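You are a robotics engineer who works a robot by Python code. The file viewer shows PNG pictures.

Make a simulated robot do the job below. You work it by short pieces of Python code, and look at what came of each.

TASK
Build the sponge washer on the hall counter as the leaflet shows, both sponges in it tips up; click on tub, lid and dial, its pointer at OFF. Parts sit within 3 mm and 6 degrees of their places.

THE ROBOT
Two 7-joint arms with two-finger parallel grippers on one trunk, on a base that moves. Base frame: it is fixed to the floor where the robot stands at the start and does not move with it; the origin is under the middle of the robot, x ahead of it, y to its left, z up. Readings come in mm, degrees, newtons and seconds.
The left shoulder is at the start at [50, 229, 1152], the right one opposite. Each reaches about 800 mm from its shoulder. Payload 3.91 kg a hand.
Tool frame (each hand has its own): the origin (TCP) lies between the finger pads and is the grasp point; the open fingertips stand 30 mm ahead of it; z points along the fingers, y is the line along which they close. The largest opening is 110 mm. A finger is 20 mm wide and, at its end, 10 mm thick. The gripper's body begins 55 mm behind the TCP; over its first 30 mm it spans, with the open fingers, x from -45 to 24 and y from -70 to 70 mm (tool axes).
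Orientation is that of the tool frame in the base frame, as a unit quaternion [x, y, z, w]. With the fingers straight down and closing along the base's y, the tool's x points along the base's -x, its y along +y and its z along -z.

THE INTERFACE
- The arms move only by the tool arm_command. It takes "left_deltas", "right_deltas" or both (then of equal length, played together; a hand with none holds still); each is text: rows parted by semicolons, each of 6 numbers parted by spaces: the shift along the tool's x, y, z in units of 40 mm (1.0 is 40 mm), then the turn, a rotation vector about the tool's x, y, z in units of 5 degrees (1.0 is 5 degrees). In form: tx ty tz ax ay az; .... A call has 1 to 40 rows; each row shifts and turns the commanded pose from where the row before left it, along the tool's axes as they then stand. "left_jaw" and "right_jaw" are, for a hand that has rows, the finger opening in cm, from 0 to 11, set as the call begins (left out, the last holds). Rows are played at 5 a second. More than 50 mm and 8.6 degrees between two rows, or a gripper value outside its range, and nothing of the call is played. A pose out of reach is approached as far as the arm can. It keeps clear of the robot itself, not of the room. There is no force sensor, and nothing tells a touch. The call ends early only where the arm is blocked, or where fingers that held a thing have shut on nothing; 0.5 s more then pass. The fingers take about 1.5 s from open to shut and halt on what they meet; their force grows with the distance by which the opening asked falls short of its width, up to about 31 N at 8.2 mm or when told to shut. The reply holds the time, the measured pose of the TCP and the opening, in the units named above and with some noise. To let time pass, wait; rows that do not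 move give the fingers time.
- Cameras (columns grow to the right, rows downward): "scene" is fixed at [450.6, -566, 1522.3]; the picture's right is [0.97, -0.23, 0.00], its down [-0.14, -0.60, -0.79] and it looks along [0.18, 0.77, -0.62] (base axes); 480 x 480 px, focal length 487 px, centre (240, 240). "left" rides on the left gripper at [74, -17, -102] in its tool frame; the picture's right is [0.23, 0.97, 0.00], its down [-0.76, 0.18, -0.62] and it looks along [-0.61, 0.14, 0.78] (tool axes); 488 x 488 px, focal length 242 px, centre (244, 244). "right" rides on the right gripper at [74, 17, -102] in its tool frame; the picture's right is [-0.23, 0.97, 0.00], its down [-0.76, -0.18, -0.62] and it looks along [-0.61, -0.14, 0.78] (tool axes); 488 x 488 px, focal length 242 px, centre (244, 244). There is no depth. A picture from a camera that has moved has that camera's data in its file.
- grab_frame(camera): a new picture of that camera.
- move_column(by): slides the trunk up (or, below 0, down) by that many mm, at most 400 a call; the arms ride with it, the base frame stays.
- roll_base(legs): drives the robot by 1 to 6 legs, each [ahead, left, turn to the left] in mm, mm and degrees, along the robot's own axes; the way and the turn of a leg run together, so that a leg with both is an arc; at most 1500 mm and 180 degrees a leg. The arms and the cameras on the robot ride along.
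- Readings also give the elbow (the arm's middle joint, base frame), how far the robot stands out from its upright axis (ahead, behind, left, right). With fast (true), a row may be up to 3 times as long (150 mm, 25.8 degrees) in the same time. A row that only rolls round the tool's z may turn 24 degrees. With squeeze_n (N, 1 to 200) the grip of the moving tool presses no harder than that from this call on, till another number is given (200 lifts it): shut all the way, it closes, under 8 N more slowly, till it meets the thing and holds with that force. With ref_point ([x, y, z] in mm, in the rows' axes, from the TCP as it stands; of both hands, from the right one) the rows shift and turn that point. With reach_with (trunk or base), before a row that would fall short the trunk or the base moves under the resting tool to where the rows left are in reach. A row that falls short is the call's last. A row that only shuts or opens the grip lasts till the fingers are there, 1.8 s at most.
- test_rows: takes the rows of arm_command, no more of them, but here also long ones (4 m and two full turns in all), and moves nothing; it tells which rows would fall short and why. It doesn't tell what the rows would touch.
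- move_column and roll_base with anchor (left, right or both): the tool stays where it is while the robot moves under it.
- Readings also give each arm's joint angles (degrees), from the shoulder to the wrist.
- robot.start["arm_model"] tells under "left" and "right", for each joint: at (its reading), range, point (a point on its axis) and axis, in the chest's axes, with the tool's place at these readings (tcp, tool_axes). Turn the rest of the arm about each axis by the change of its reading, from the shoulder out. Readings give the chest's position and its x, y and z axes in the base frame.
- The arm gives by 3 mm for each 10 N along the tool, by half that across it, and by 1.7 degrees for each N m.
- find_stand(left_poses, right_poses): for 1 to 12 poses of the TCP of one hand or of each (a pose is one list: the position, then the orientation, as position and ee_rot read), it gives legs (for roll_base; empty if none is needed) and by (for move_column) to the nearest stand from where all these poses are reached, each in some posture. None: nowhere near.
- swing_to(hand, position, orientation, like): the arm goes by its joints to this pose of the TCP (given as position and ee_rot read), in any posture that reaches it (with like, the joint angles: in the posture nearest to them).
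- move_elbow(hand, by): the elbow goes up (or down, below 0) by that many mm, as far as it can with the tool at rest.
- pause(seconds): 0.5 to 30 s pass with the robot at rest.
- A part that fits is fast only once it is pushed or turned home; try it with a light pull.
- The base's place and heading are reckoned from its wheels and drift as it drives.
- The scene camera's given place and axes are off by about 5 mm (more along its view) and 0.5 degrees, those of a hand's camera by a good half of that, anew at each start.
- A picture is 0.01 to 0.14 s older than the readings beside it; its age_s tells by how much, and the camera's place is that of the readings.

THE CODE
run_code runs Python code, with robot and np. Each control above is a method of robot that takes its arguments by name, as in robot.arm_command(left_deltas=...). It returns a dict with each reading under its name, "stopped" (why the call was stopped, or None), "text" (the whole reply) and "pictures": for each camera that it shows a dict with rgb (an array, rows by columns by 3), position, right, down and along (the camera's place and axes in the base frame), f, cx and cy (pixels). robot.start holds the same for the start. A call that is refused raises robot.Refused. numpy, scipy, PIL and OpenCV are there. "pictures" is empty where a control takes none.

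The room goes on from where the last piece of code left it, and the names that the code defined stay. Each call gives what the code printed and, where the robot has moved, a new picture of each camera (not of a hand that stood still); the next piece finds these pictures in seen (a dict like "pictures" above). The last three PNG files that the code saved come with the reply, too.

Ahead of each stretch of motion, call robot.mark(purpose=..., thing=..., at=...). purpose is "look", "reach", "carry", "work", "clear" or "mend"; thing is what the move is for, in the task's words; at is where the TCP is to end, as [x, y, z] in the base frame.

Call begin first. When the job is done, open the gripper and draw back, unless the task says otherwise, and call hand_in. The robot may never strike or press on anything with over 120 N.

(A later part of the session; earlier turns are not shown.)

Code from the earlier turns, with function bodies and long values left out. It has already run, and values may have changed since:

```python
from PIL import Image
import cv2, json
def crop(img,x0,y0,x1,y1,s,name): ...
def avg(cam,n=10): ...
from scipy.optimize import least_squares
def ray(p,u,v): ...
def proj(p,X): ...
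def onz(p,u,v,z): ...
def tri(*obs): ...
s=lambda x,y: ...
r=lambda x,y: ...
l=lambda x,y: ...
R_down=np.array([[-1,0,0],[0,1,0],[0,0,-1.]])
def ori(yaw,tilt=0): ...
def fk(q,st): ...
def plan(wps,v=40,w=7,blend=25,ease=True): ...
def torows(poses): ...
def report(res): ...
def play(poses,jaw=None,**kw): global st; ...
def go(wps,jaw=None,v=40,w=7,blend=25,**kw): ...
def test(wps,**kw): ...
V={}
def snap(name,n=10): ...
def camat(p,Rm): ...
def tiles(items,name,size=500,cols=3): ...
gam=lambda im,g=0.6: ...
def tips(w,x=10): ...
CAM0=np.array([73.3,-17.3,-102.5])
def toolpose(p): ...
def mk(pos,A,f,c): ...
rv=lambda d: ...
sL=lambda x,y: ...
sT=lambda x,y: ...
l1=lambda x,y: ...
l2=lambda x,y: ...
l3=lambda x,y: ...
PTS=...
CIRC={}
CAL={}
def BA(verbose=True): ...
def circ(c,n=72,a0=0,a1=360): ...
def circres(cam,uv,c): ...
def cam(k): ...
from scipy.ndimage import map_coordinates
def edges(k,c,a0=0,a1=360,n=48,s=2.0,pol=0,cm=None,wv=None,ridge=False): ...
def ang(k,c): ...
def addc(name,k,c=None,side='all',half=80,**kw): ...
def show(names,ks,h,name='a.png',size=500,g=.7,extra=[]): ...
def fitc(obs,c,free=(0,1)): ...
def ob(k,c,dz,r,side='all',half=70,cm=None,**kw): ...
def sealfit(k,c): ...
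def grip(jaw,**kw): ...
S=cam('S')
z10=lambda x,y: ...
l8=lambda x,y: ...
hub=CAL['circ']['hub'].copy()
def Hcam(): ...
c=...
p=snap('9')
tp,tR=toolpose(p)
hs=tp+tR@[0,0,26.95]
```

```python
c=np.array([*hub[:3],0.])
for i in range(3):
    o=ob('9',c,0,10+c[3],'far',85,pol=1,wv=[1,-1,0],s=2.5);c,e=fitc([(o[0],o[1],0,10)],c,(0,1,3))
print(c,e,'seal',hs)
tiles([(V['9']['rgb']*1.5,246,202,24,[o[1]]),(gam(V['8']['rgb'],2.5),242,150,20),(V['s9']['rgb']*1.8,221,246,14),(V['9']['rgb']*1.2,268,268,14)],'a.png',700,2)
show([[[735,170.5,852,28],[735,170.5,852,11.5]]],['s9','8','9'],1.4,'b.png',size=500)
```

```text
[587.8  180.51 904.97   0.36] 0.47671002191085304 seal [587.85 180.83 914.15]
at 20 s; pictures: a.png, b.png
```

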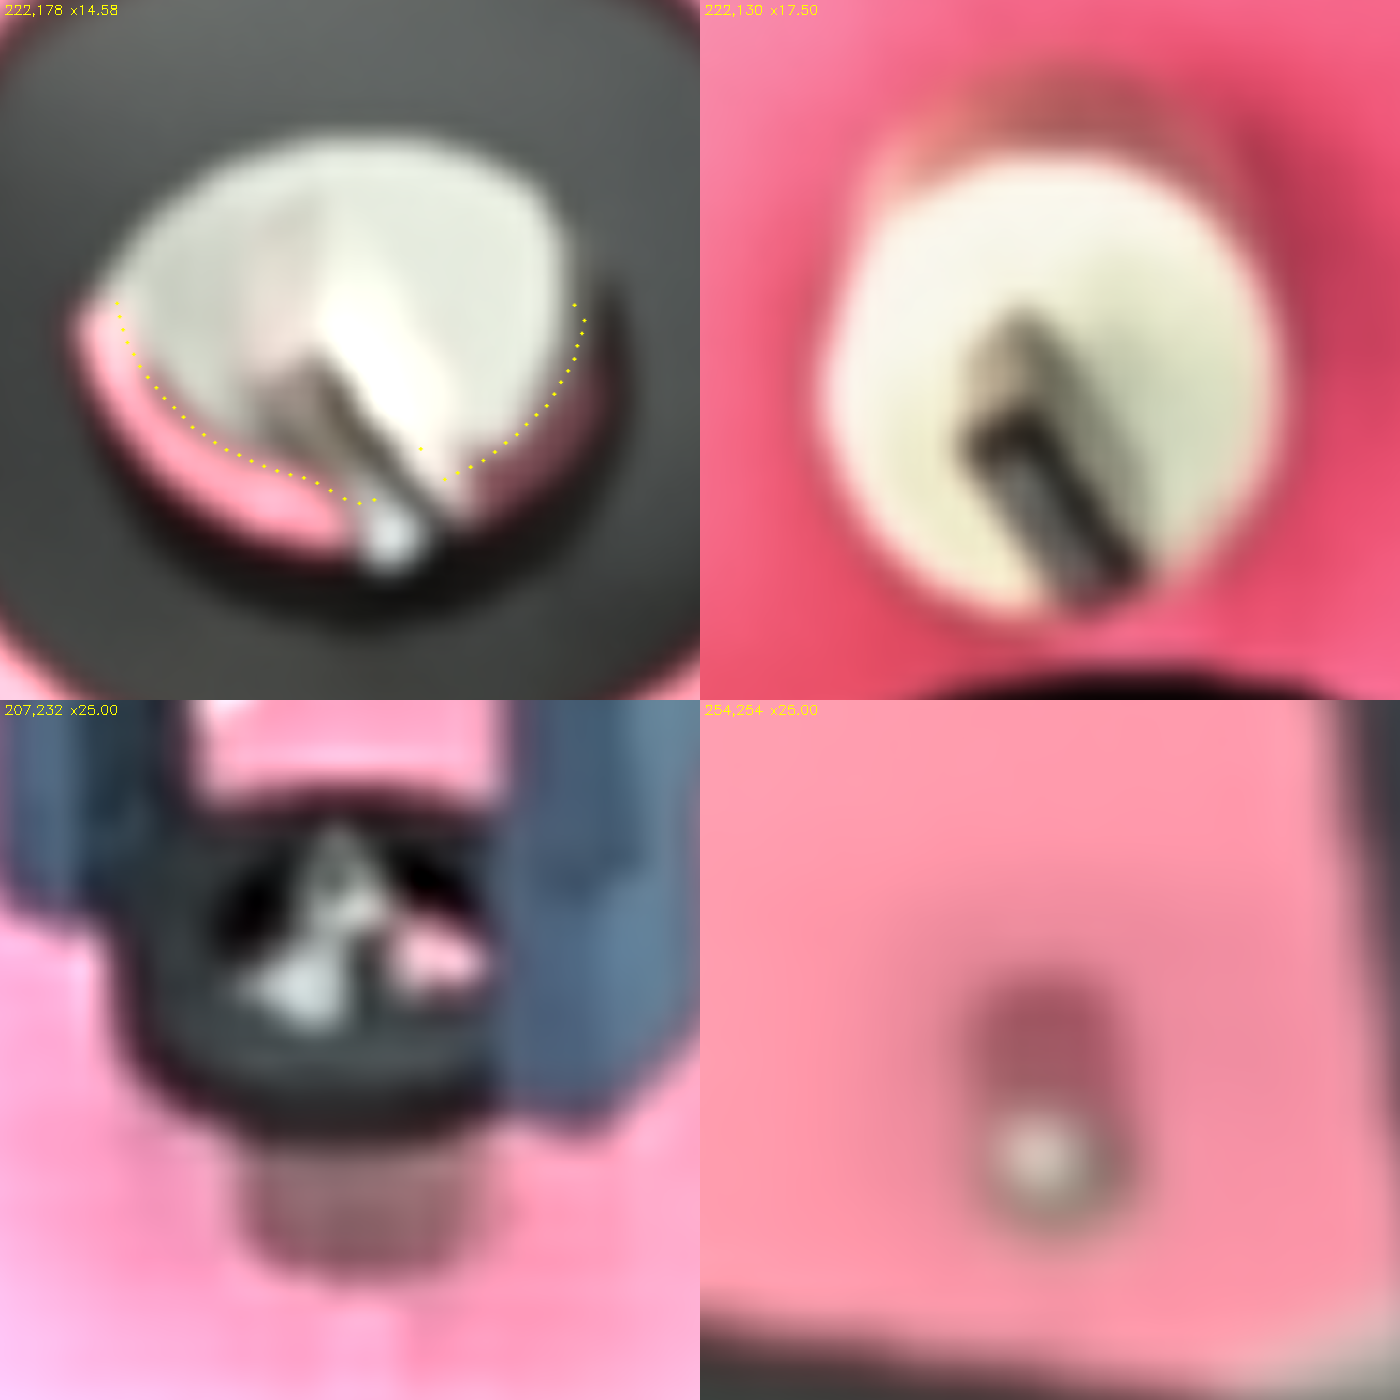

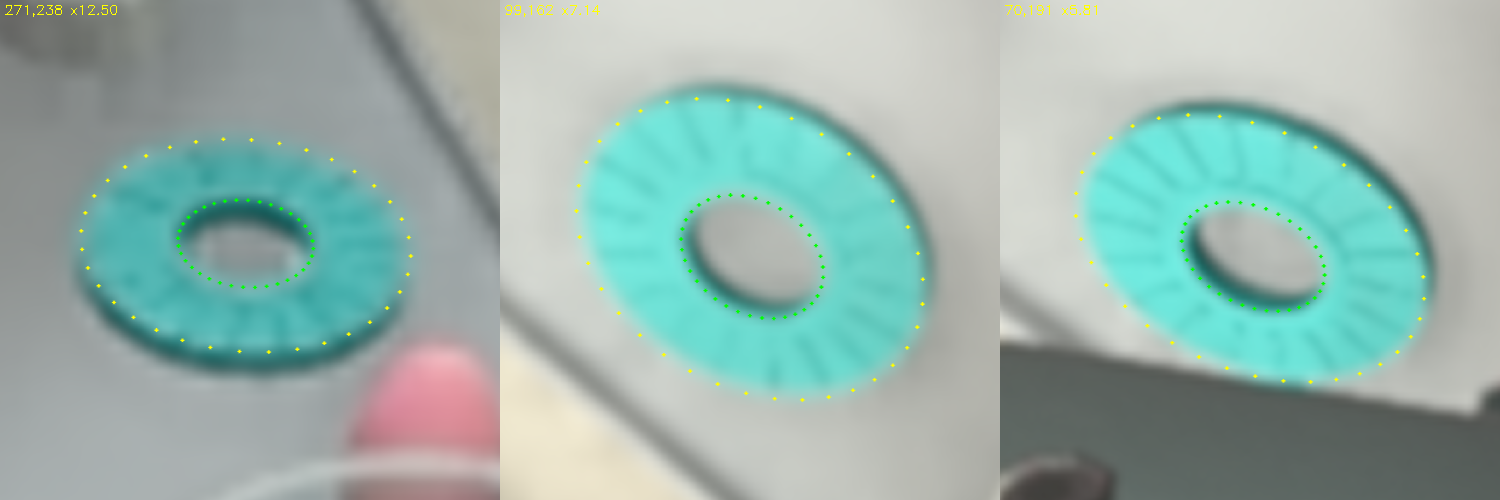

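```python
go([([588.3,180.2,941],ori(45)),([588.3,180.2,922.5],ori(45))],v=5,blend=1)
p=snap('10');print(toolpose(p)[0])
tp,tR=toolpose(p);hs=tp+tR@[0,0,26.95]
show([['hub',[hub[0],hub[1],888,20],[*hs,20]]],['s10','10'],1.5,size=750)
```

```text
t 21.1 stopped None cmd [588.3 180.2 922.5] meas-cmd [-1.   0.1  5.4] fk-cmd [-0.74 -0.07  4.08] rot err [ 0.03 -0.36  0.18] w 38.3
  q [76.7, 107.9, -86.9, 111.9, -89.9, 79.5, -102.5] elbow [330.6, 318.3, 1169.5] chest [97.6, -158.3, 1151.3] [-372.0, 131.0]
[587.67 180.52 927.87]
at 21 s; pictures: scene, left, a.png
```

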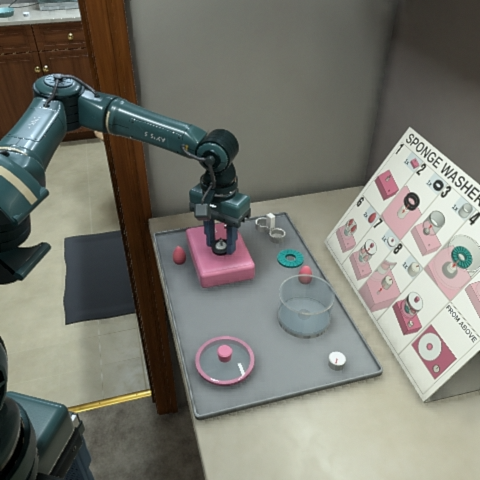

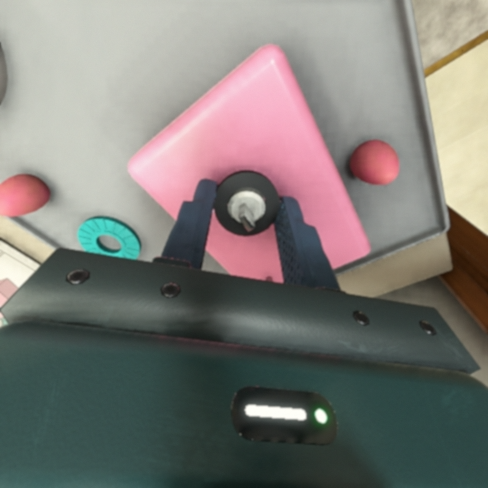

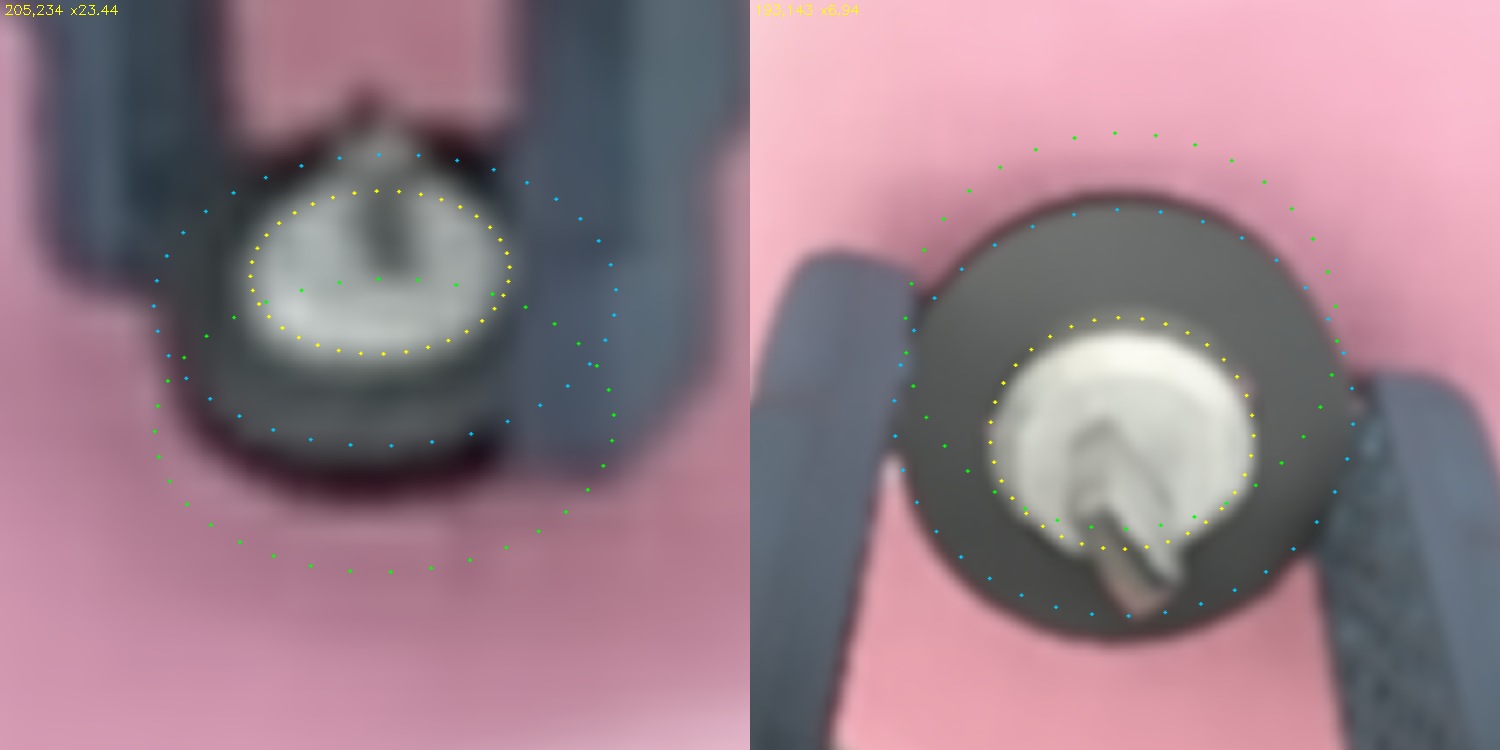

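```python
def circ3(c,Rm,r,dz=0,n=60):
    a=np.linspace(0,2*np.pi,n,endpoint=False);return np.array(c)+np.c_[r*np.cos(a),r*np.sin(a),np.full(n,dz)]@Rm.T
def tcam(cm,c,Rm):
    return mk(Rm.T@(cm['position']-c),Rm.T@np.array([cm['right'],cm['down'],cm['along']]).T,cm['f'],cm['cx'])
def fittilt(k,cm,x0,specs,it=3,free=(0,1,2,3,4)):
    x=np.array(x0,float);free=list(free)
    for i in range(it):
        cc=tcam(cm,x[:3],rv([x[3],x[4],0]));O=[ob(k,[0,0,0],cm=cc,**sp) for sp in specs]
        def f(y):
            z=x.copy();z[free]=y;cc=tcam(cm,z[:3],rv([z[3],z[4],0]));return np.concatenate([circres(cc,uv,[0,0,dz,r]) for _,uv,dz,r in O])
        so=least_squares(f,x[free],loss='soft_l1',f_scale=.3);x[free]=so.x
    return x,np.sqrt((so.fun**2).mean()),[o[1] for o in O]
sp=[dict(dz=3,r=20,side='far',half=60,pol=1,s=3),dict(dz=-3,r=20,side='near',half=50,pol=1,s=3),dict(dz=3,r=20,side='near',half=35,pol=-1,s=2)]
x,e,uv=fittilt('10',Hcam(),[0,0,-29,0,-15],sp);print(x,e)
Rt=rv([x[3],x[4],0])
tiles([(V['10']['rgb']*1.3,246,203,38,[proj(Hcam(),circ3(x[:3],Rt,20,3)),proj(Hcam(),circ3(x[:3],Rt,11.5,3))]),(V['10']['rgb']*1.1,246,207,24)],'a.png',750,2)
def basefit(k,z=884,x0=[586,205,6.5,55,80],vis=None):
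    cm=cam(k);img=np.asarray(V[k]['rgb'],float);ch=(img[...,0]-img[...,1])/(img.sum(-1)+30);x=np.array(x0,float)
    for it,s in enumerate([6,3,2.5]):
        Rz=rv([0,0,x[2]]);O=[]
        for ax,sg in [(0,1),(0,-1),(1,1),(1,-1)]:
            for t in np.linspace(-.8,.8,30):
                q=np.zeros(3);q[ax]=sg*x[3+ax];q[1-ax]=t*x[4-ax];tt=np.zeros(3);tt[1-ax]=1;nn=np.zeros(3);nn[ax]=sg
                X=np.r_[x[:2],z]+Rz@q;u=proj(cm,X);tv=proj(cm,X+Rz@tt)-u;tv/=np.linalg.norm(tv);n=np.array([tv[1],-tv[0]]);n*=np.sign(n@(proj(cm,X+Rz@nn)-u))
                ds=np.arange(-s-1,s+1.01,.1);qq=u+ds[:,None]*n
                if qq.min()<2 or qq.max()>478:continue
                pr=map_coordinates(ch,[qq[:,1]-.5,qq[:,0]-.5],order=1);g=pr[:-20]-pr[20:];j=g.argmax()
                br=map_coordinates(img[...,0],[qq[-1:,1]-.5,qq[-1:,0]-.5],order=1)[0]
                if 0<j<len(g)-1 and pr[0]>.06 and abs(pr[-1])<.035 and br>75:O.append((ax,sg,u+ds[10:-10][j]*n))
        W=np.array([onz(cm,*o[2],z) for o in O])
        def f(x):
            q=(W-np.r_[x[:2],z])@rv([0,0,x[2]]);return np.r_[[q[i,o[0]]*o[1]-x[3+o[0]] for i,o in enumerate(O)],(x-x0)*1e-3]
        so=least_squares(f,x,loss='cauchy',f_scale=.3);x=so.x
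    return x,len(O),np.median(np.abs(so.fun))
for k in ['8','9','10']:print(k,basefit(k))
```

```text
[  0.64  -0.06 -28.27   0.87  -8.77] 0.17193845704145824
8 (array([586.  , 200.78,   2.23,  55.59,  79.56]), 91, np.float64(0.08934535236138785))
9 (array([586.62, 201.17,   2.26,  55.19,  79.38]), 87, np.float64(0.0939515372580999))
10 (array([586.84, 202.31,   2.3 ,  55.07,  79.96]), 81, np.float64(0.08631390905869551))
at 21 s; pictures: a.png
```

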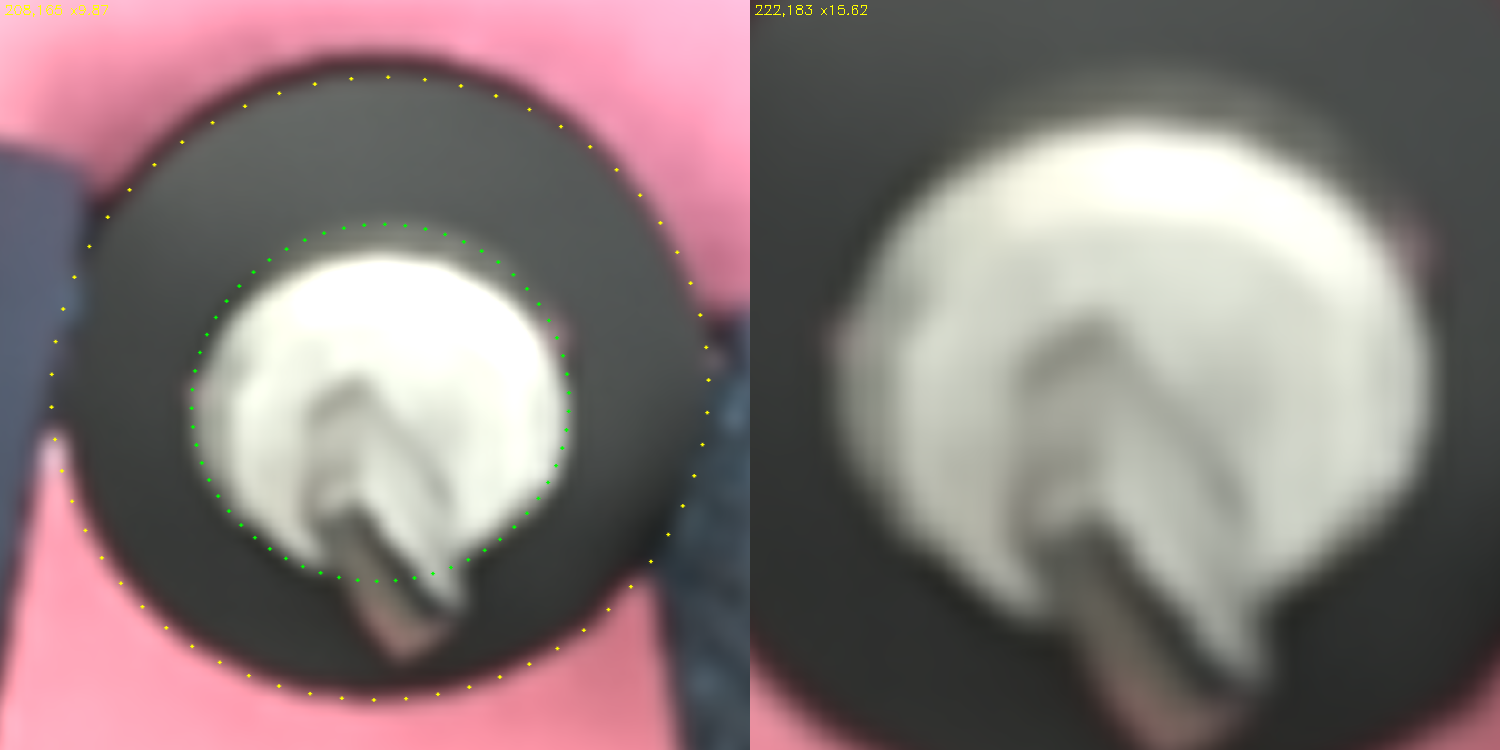

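```python
robot.mark(purpose='clear',thing='seal ring',at=[588,180,930])
go([([588.3,180.2,931],ori(45))],v=5,jaw=47)
p=snap('11');print(toolpose(p)[0])
show([[[587.6,180.3,892,20],[587.6,180.3,886,20],[587.6,180.3,904,9]]],['s11','11'],1.5,size=750)
print(basefit('11'))
```

```text
t 22.3 stopped None cmd [588.3 180.2 931. ] meas-cmd [-1.6  0.9 -0.9] fk-cmd [-1.03 -0.38 -0.54] rot err [ 0.03 -0.36  0.18] w 47.6
  q [79.0, 108.2, -87.8, 112.3, -90.1, 80.8, -102.4] elbow [326.7, 323.0, 1166.7] chest [98.4, -158.0, 1151.5] [-372.0, 131.0]
[587.57 180.55 930.8 ]
(array([587.24, 202.32,   2.3 ,  55.26,  79.89]), 78, np.float64(0.091296213052388))
at 22 s; pictures: scene, left, a.png
```

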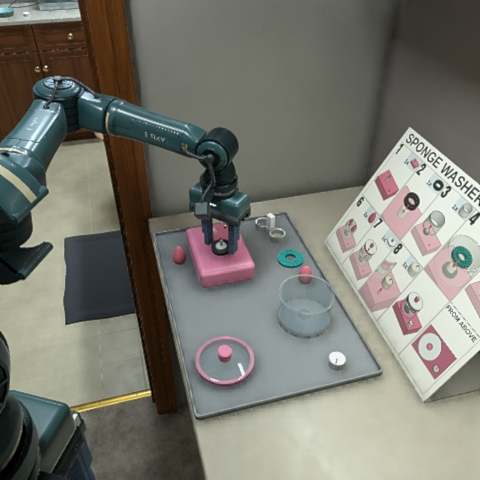

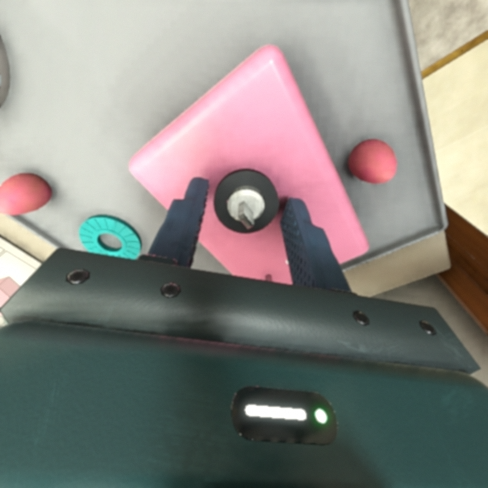

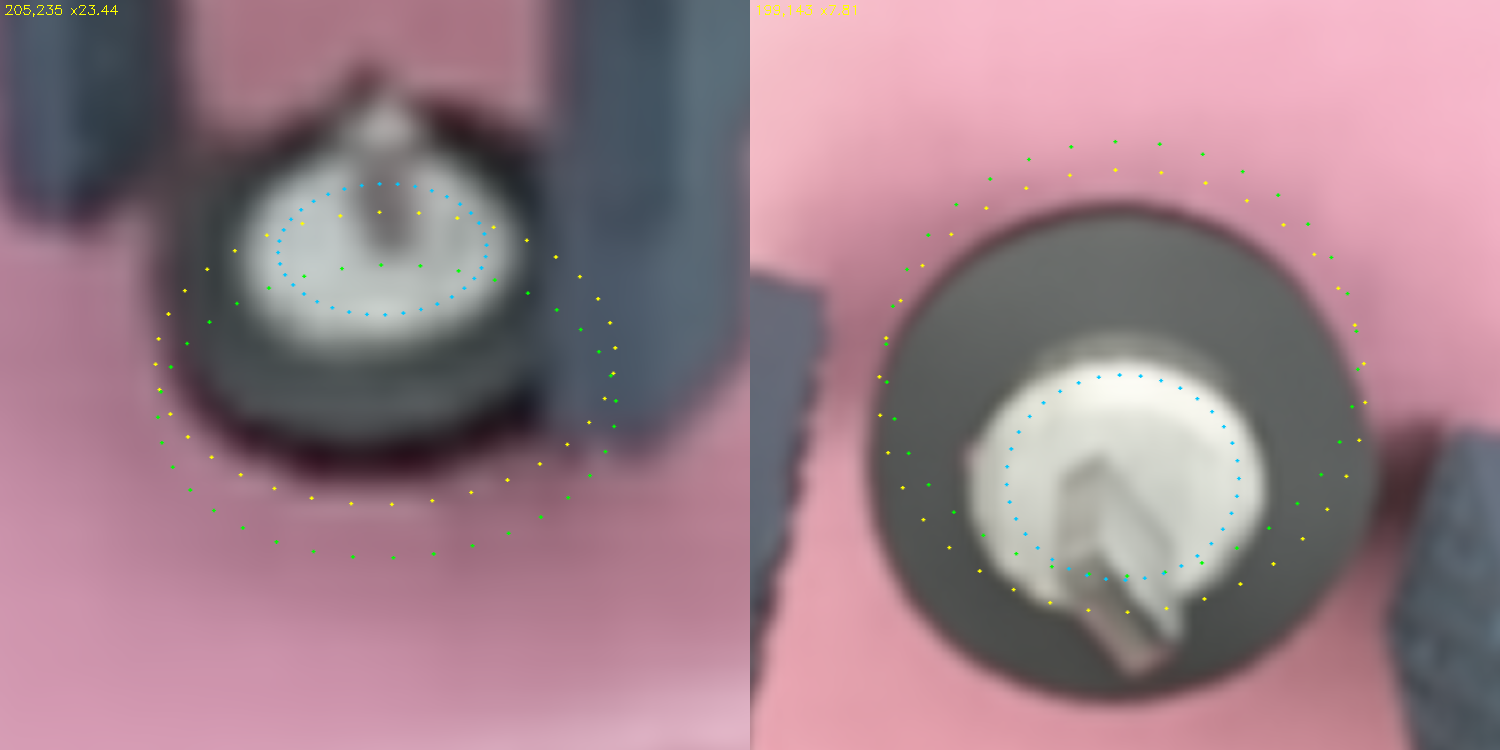

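```python
robot.mark(purpose='mend',thing='seal ring',at=[604,197,932])
go([([604.8,196.8,942],ori(45))],v=14)
go([([604.8,196.8,932],ori(45))],v=2.5,jaw=16)
p=snap('12');print(toolpose(p)[0])
show([[[587.6,180.3,892,20],[587.6,180.3,886,20],[587.6,180.3,904,9]]],['s12','12'],1.5,size=750)
print(basefit('12'))
```

```text
t 23.5 stopped None cmd [604.8 196.8 942. ] meas-cmd [-1.7 -1.1 -0.1] fk-cmd [-0.8  -0.78 -0.03] rot err [-0.12 -0.3   0.18] w 47.6
  q [79.1, 107.0, -85.6, 107.1, -88.8, 83.1, -106.5] elbow [331.5, 321.2, 1165.7] chest [98.4, -158.0, 1151.5] [-372.0, 131.0]
t 26.6 stopped None cmd [604.8 196.8 932. ] meas-cmd [-1.5 -1.3 -0.4] fk-cmd [-0.59 -1.51 -0.39] rot err [ 0.13 -0.32  0.03] w 17.3
  q [78.2, 106.7, -86.8, 107.0, -89.2, 81.0, -106.3] elbow [329.9, 318.7, 1166.2] chest [98.4, -158.0, 1151.5] [-372.0, 131.0]
[604.62 195.52 931.97]
(array([587.59, 201.95,   2.26,  55.09,  79.25]), 95, np.float64(0.09189165737688398))
at 27 s; pictures: scene, left, a.png
```

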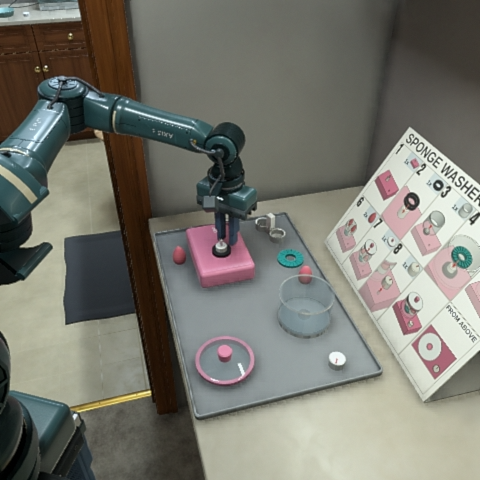

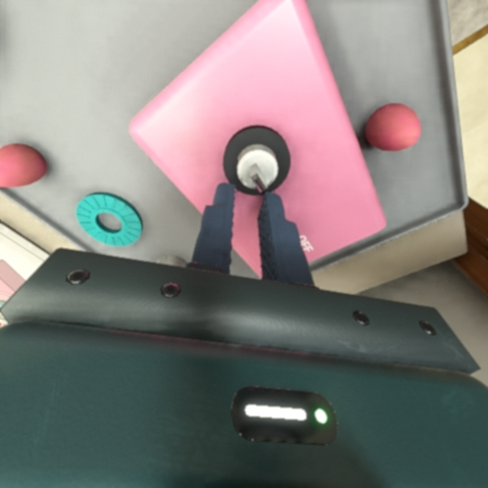

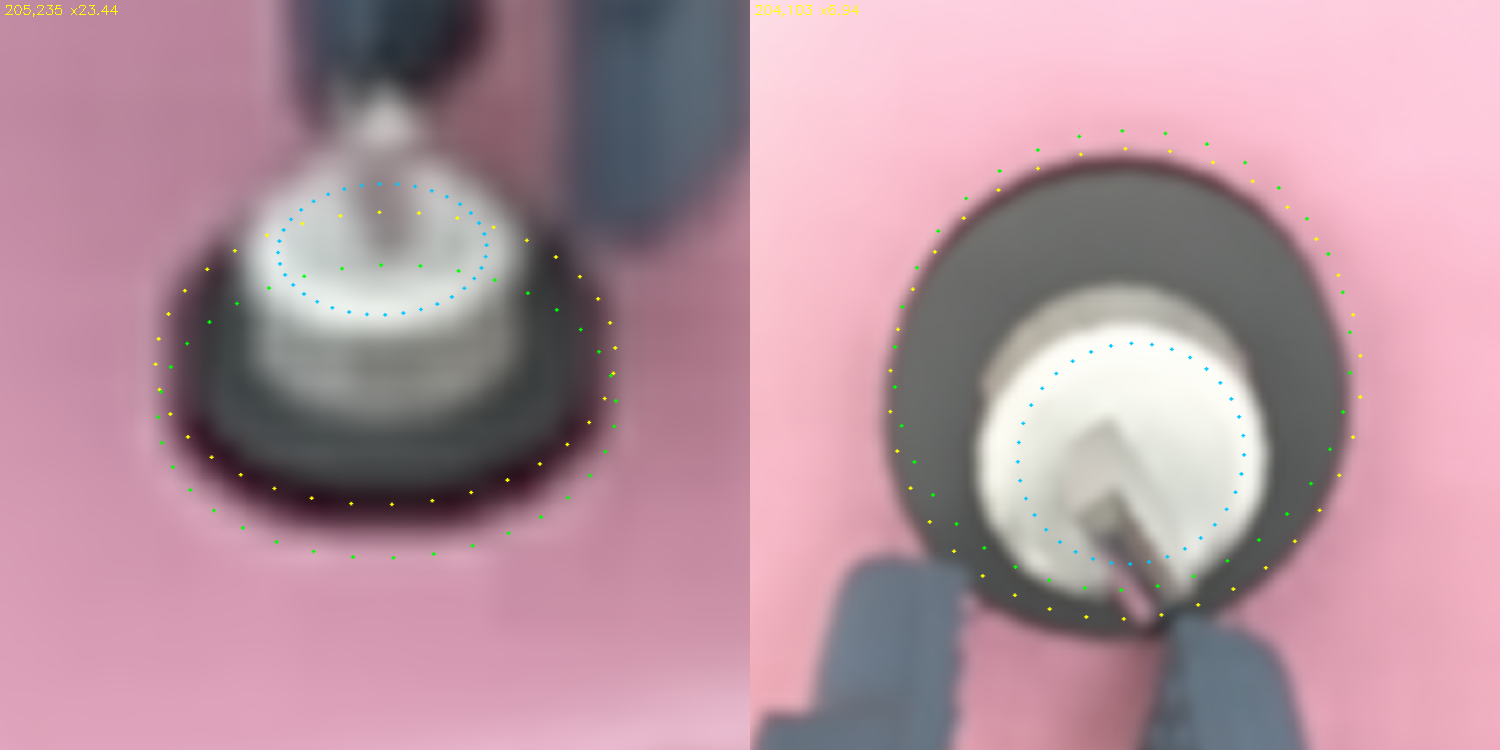

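```python
c=np.array([588.8,181,893.])
for i in range(3):
    c,e=fitc([ob('12',c,-6,20,'near',70,pol=1,wv=[1,0,0]),ob('12',c,0,20,(95,125),pol=1,wv=[1,0,0]),ob('12',c,0,20,(-125,-95),pol=1,wv=[1,0,0]),ob('12',c,0,20,'far',10,pol=1,wv=[1,0,0],n=12),ob('s12',c,-6,20,'near',80,pol=1,wv=[1,0,0])],c,(0,1,2))
print('seal',c,e)
def ortho(k,c,z,h,size=500):
    g=(np.arange(size)+.5)/size*2*h-h;X,Y=np.meshgrid(c[0]+g,c[1]-g);uv=proj(cam(k),np.stack([X,Y,np.full_like(X,z)],-1))-.5
    im=np.clip(cv2.remap(np.asarray(V[k]['rgb'],np.float32),uv[...,0].astype(np.float32),uv[...,1].astype(np.float32),cv2.INTER_CUBIC),0,255).astype(np.uint8).copy()
    return im
def orthos(items,name,size=500,cols=3,cross=True):
    rows=(len(items)+cols-1)//cols;out=np.zeros((rows*size,min(cols,len(items))*size,3),np.uint8)
    for i,(k,c,z,h) in enumerate(items):
        t=ortho(k,c,z,h,size)
        if cross:t[size//2,::4]=(0,0,255);t[::4,size//2]=(0,0,255)
        cv2.putText(t,'%s z%.1f %.2fpx/mm'%(k,z,size/2/h),(4,14),0,0.5,(0,0,0),1)
        out[i//cols*size:(i//cols+1)*size,i%cols*size:(i%cols+1)*size]=t
    Image.fromarray(out).save(name)
orthos([(k,[600,258],887,31.25) for k in ['S','9','12']]+[(k,[734.5,170],851,31.25) for k in ['S','8','12']],'a.png')
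```

```text
seal [589.06 181.3  893.03] 0.28232180055064565
at 27 s; pictures: a.png
```

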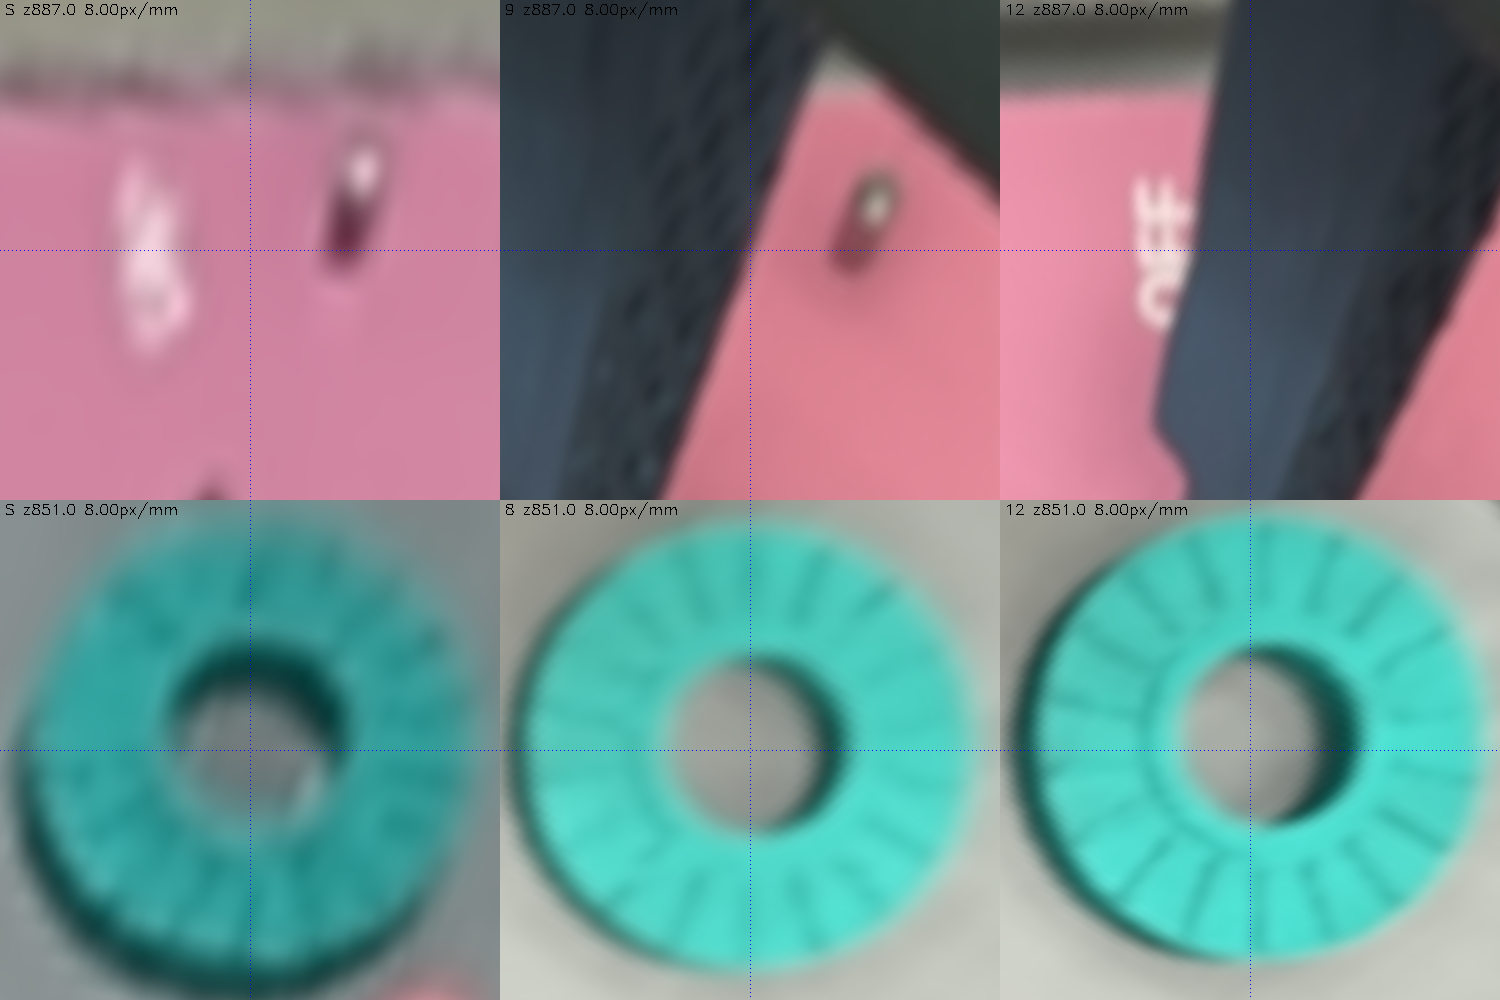

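```python
c=np.array([709,8,906.,0])
for i in range(3):
    O=[ob('S',c,0,49+c[3],'all',pol=1,ridge=True),ob('3',c,0,49+c[3],'near',35,pol=1,ridge=True,n=20)]
    c,e=fitc([(o[0],o[1],0,49) for o in O],c,(0,1,2,3))
print(c,e);tub=c.copy()
robot.mark(purpose='reach',thing='tub',at=[709,8,896])
go([([608,192,975],ori(45)),([700,25,985],ori(45)),([tub[0],tub[1],955],ori(45))],jaw=110,v=40,blend=30,squeeze_n=200)
p=snap('13');print(toolpose(p)[0])
show([[[*tub[:3],49+tub[3]],[*tub[:2],846,50],[*tub[:2],855,11.5]]],['s13','13'],1.2,size=750)
```

```text
[710.21  10.27 903.97   0.35] 0.4533830544194643
t 29.0 stopped None cmd [710.21  10.27 955.  ] meas-cmd [-3.91  0.93  1.5 ] fk-cmd [-2.37  0.52  1.79] rot err [-0.06 -0.15  0.28] w 109.7
  q [80.8, 71.2, -79.2, 90.8, -93.1, 92.0, -87.3] elbow [488.2, 220.4, 1137.2] chest [98.3, -158.0, 1151.9] [-372.0, 131.0]
[707.36  11.16 957.12]
at 29 s; pictures: scene, left, a.png
```

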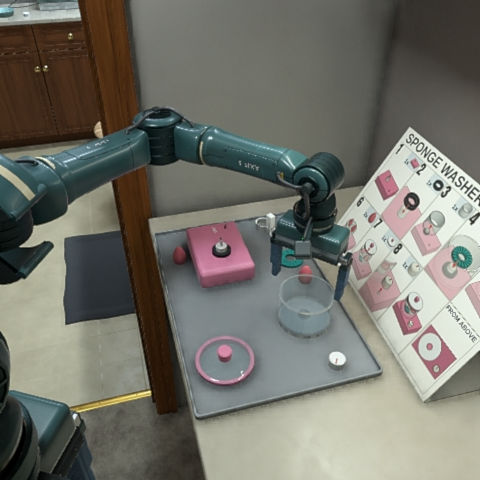

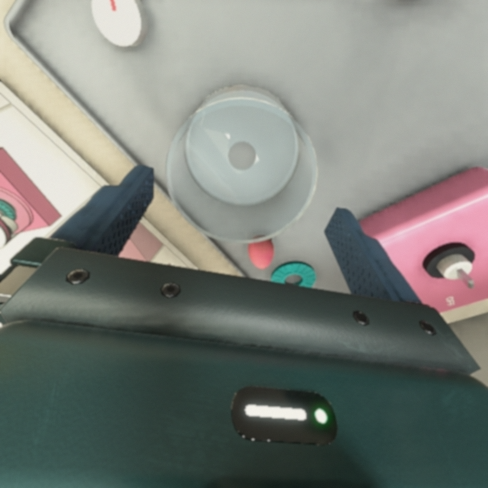

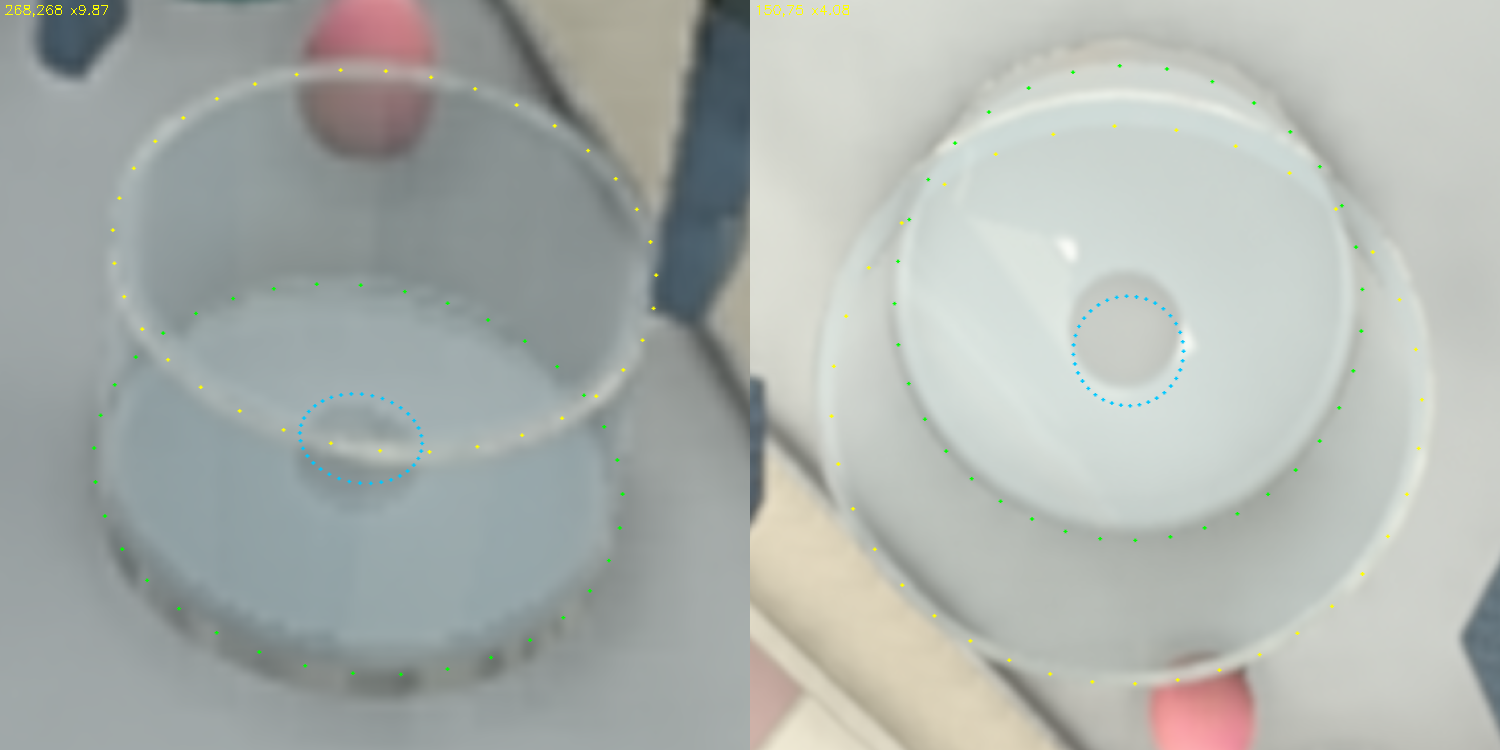

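```python
c=np.array([707.5,6,906.5,0])
for i in range(4):
    O=[ob('S',c,0,49+c[3],'all',pol=1,ridge=True),ob('13',c,0,49+c[3],'all',pol=1,ridge=True,n=72,s=3 if i<2 else 2)]
    c,e=fitc([(o[0],o[1],0,49) for o in O],c,(0,1,2,3))
print(c,e);tub=c.copy()
show([[[*tub[:3],49+tub[3]],[*tub[:2],846,50],[*tub[:2],853,12]]],['s13','13'],1.2,size=750)
show([[[588,180.6,893,20],[588,180.6,887,20],[588,180.6,905,9],[588,180.6,903,11]],['dial']],['s13','13'],1.4,'b.png',size=700)
```

```text
[708.01   6.19 908.63  -0.16] 0.6445145125388171
at 29 s; pictures: a.png, b.png
```

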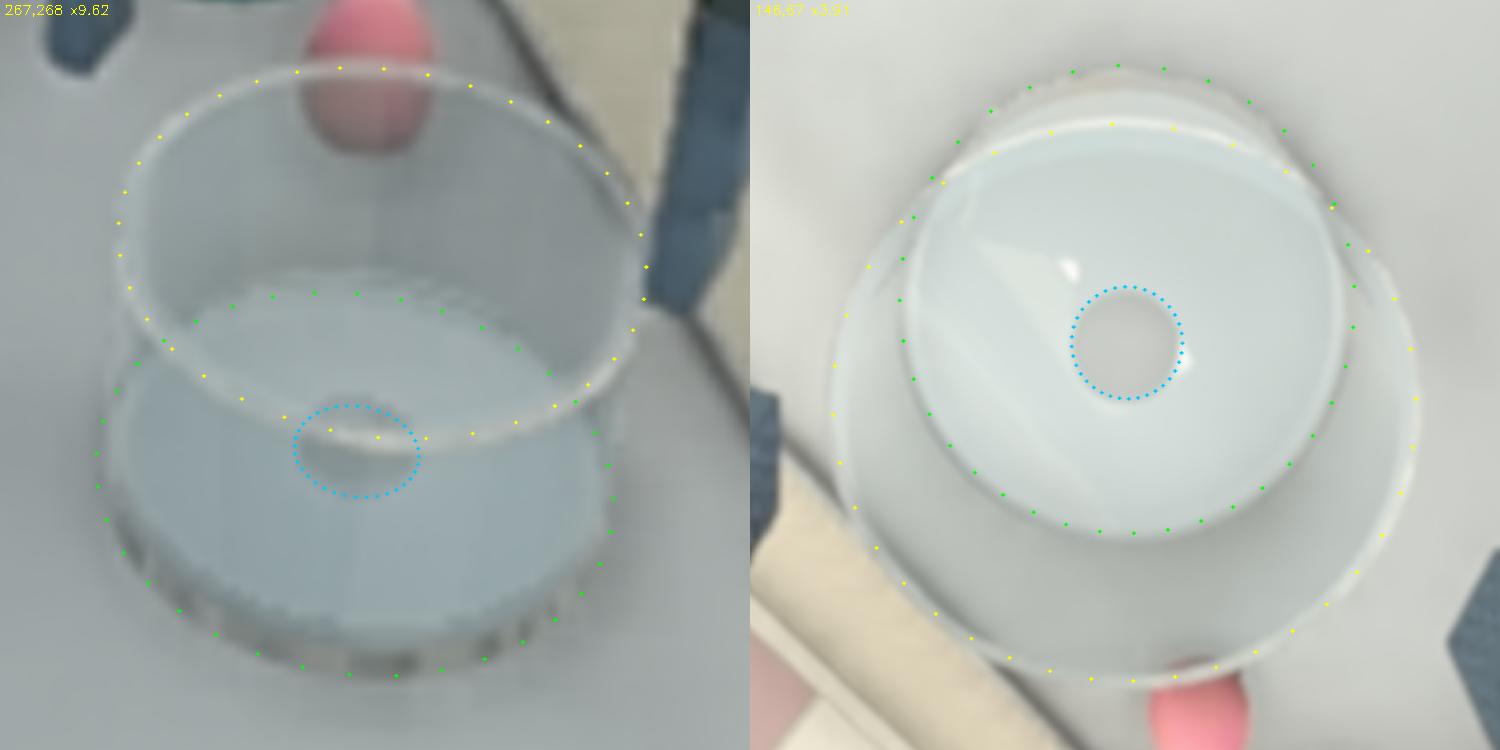

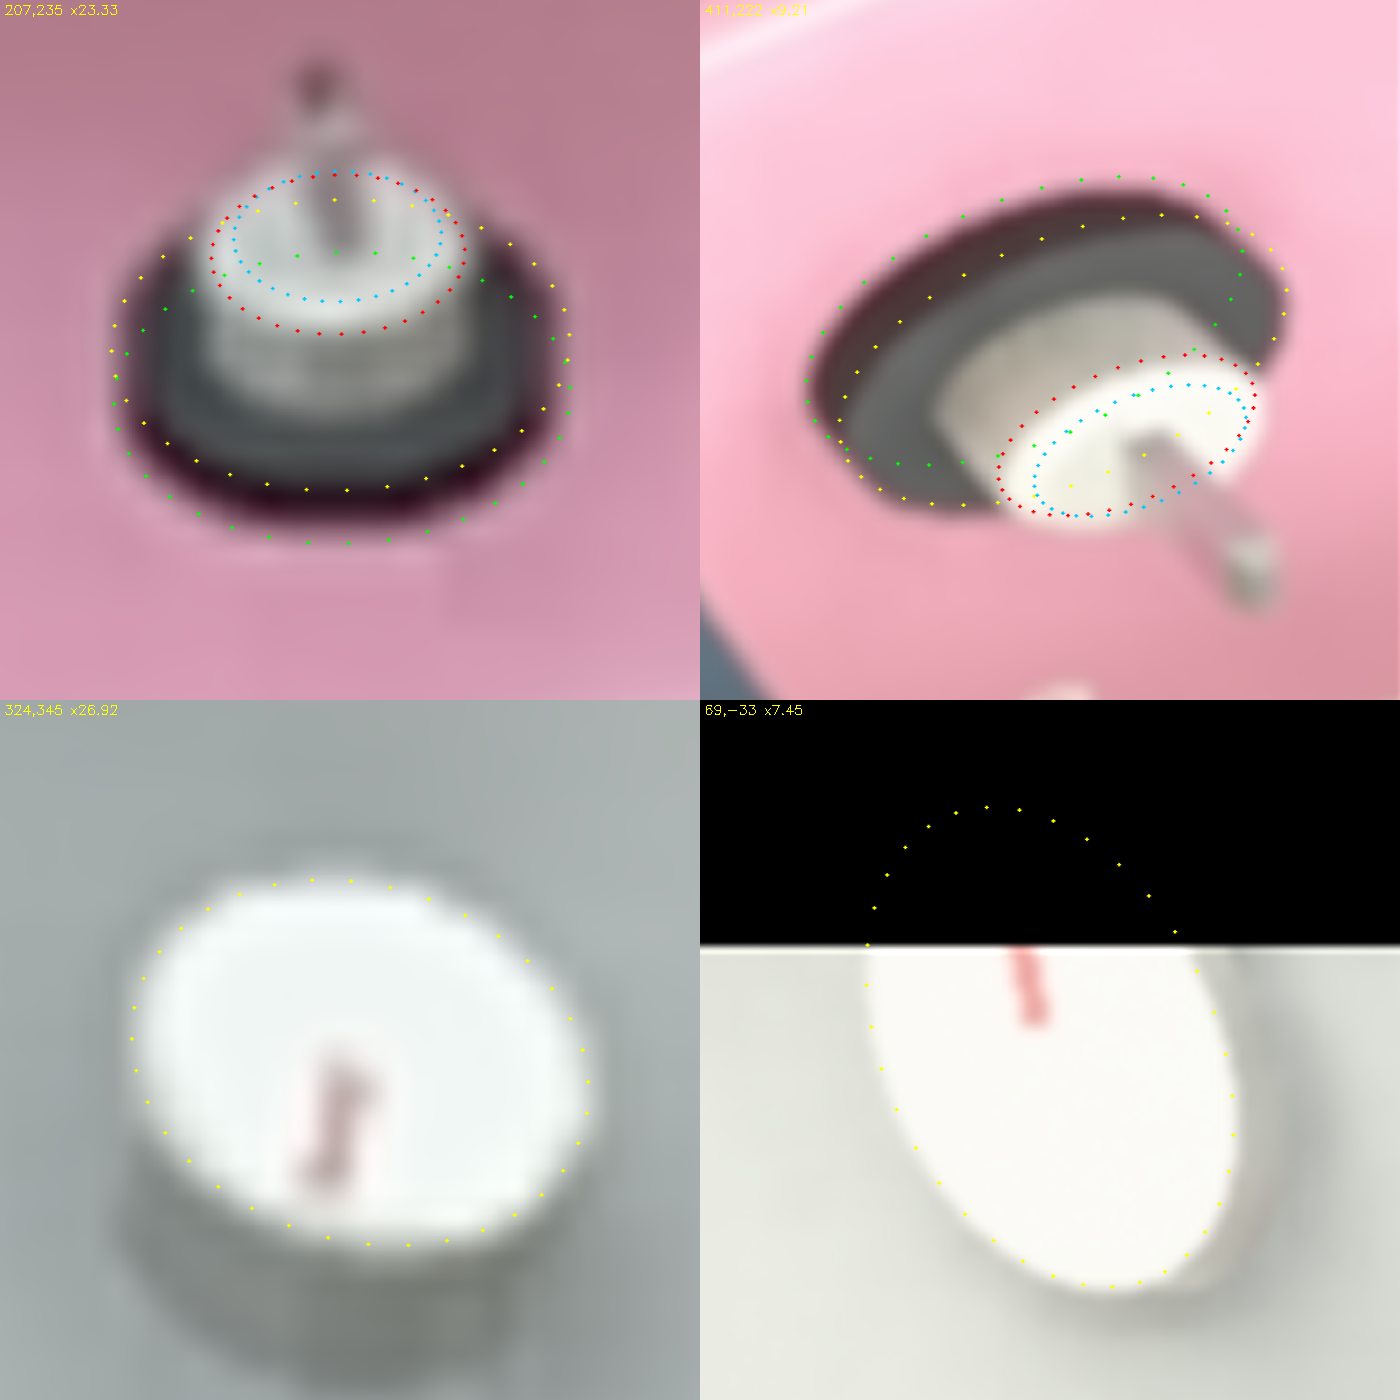

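```python
go([([710.2,5.4,945],ori(45)),([710.2,5.4,894],ori(45))],v=13,blend=4)
p=snap('14');tp,tR=toolpose(p);print(tp)
def tubfit(k,c,cm=None,free=(0,1)):
    c=np.array(c,float)
    for i in range(3):
        c,e=fitc([ob(k,c,0,48.9,'near',60,pol=1,ridge=True,s=3,cm=cm),ob(k,c,-55,11.7,'all',pol=1,s=2.5,cm=cm,wv=[-.5,.5,1])],c,free)
    return c,e
c,e=tubfit('14',tub[:3]);print(c,e,tubfit('14',c,free=(0,1,2)))
show([[[*c,48.9],[*c[:2],846,50],[*c[:2],853.5,11.7]]],['s14','14'],1.2,size=750)
```

```text
t 30.8 stopped None cmd [710.2   5.4 894. ] meas-cmd [-1.6  0.4 -0.1] fk-cmd [-0.19  0.08 -0.27] rot err [-0.06 -0.15  0.28] w 109.7
  q [74.1, 69.3, -81.5, 88.7, -95.6, 83.4, -87.3] elbow [491.5, 212.7, 1123.0] chest [98.4, -158.0, 1151.9] [-372.0, 131.0]
[709.76   6.51 894.21]
[708.11   6.12 908.63] 0.9163233529133683 (array([708.16,   6.2 , 908.24]), np.float64(0.7630765405479354))
at 31 s; pictures: scene, left, a.png
```

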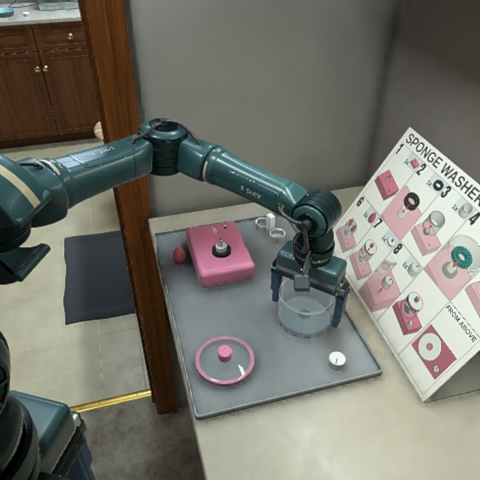

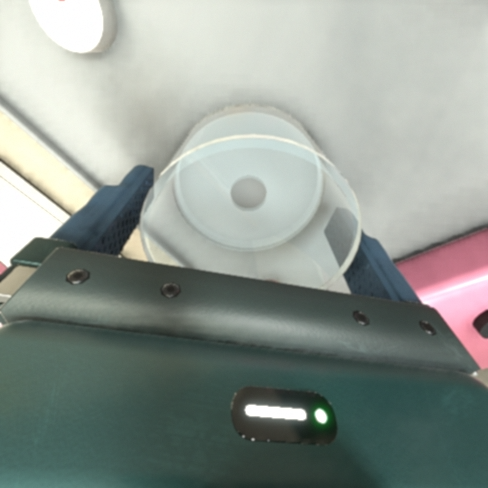

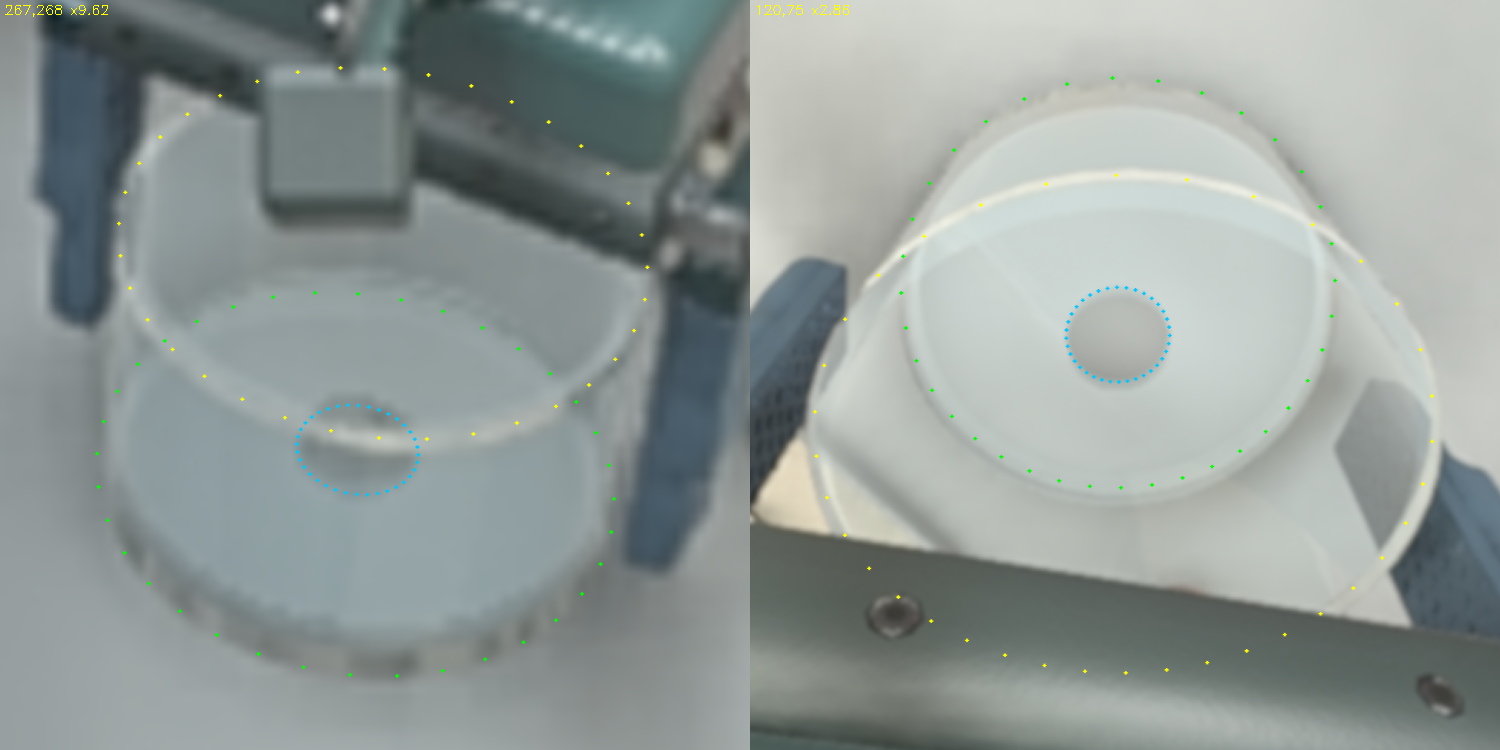

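```python
grip(0,squeeze_n=200)
p=snap('15');tp,tR=toolpose(p);print(tp)
Hc=Hcam()
def tubH(k,c=[0,0,14,0]):
    c=np.array(c,float)
    for i in range(4):
        O=[ob(k,c,0,48.9+c[3],'near',115,pol=1,ridge=True,s=3,cm=Hc,n=90)]
        c,e=fitc([(o[0],o[1],0,48.9) for o in O],c,(0,1,2))
    return c,e,O[0][1]
c,e,uv=tubH('15');print(c,e)
h=np.array([c[0],c[1],c[2]-53,0])
for i in range(3):
    o=ob('15',h,0,11.7+h[3],pol=1,s=2.5,cm=Hc,wv=[0,.5,1]);h,e=fitc([(o[0],o[1],0,11.7)],h,(1,2,3))
print(h,e)
st_=lambda im,a,b:np.clip((im-a)/(b-a)*255,0,255)
tiles([(st_(V['15']['rgb'],120,235),250,200,125,[uv,o[1]]),(st_(V['15']['rgb'],120,235),250,195,30)],'a.png',750,2)
```

```text
t 31.8 stopped None cmd [710.2   5.4 894. ] meas-cmd [-1.6  0.5 -0.1] fk-cmd [-0.28  0.93 -0.89] rot err [-0.06 -0.15  0.28] w 95.8
  q [74.0, 69.4, -81.5, 88.7, -95.6, 83.3, -87.4] elbow [491.5, 212.7, 1123.0] chest [98.4, -158.0, 1151.9] [-372.0, 131.0]
[709.69   6.88 894.03]
[-1.52  0.14 14.16  0.  ] 1.0661957990527438
[ -1.52   0.06 -39.96  -0.31] 0.7899509434062966
at 32 s; pictures: scene, left, a.png
```

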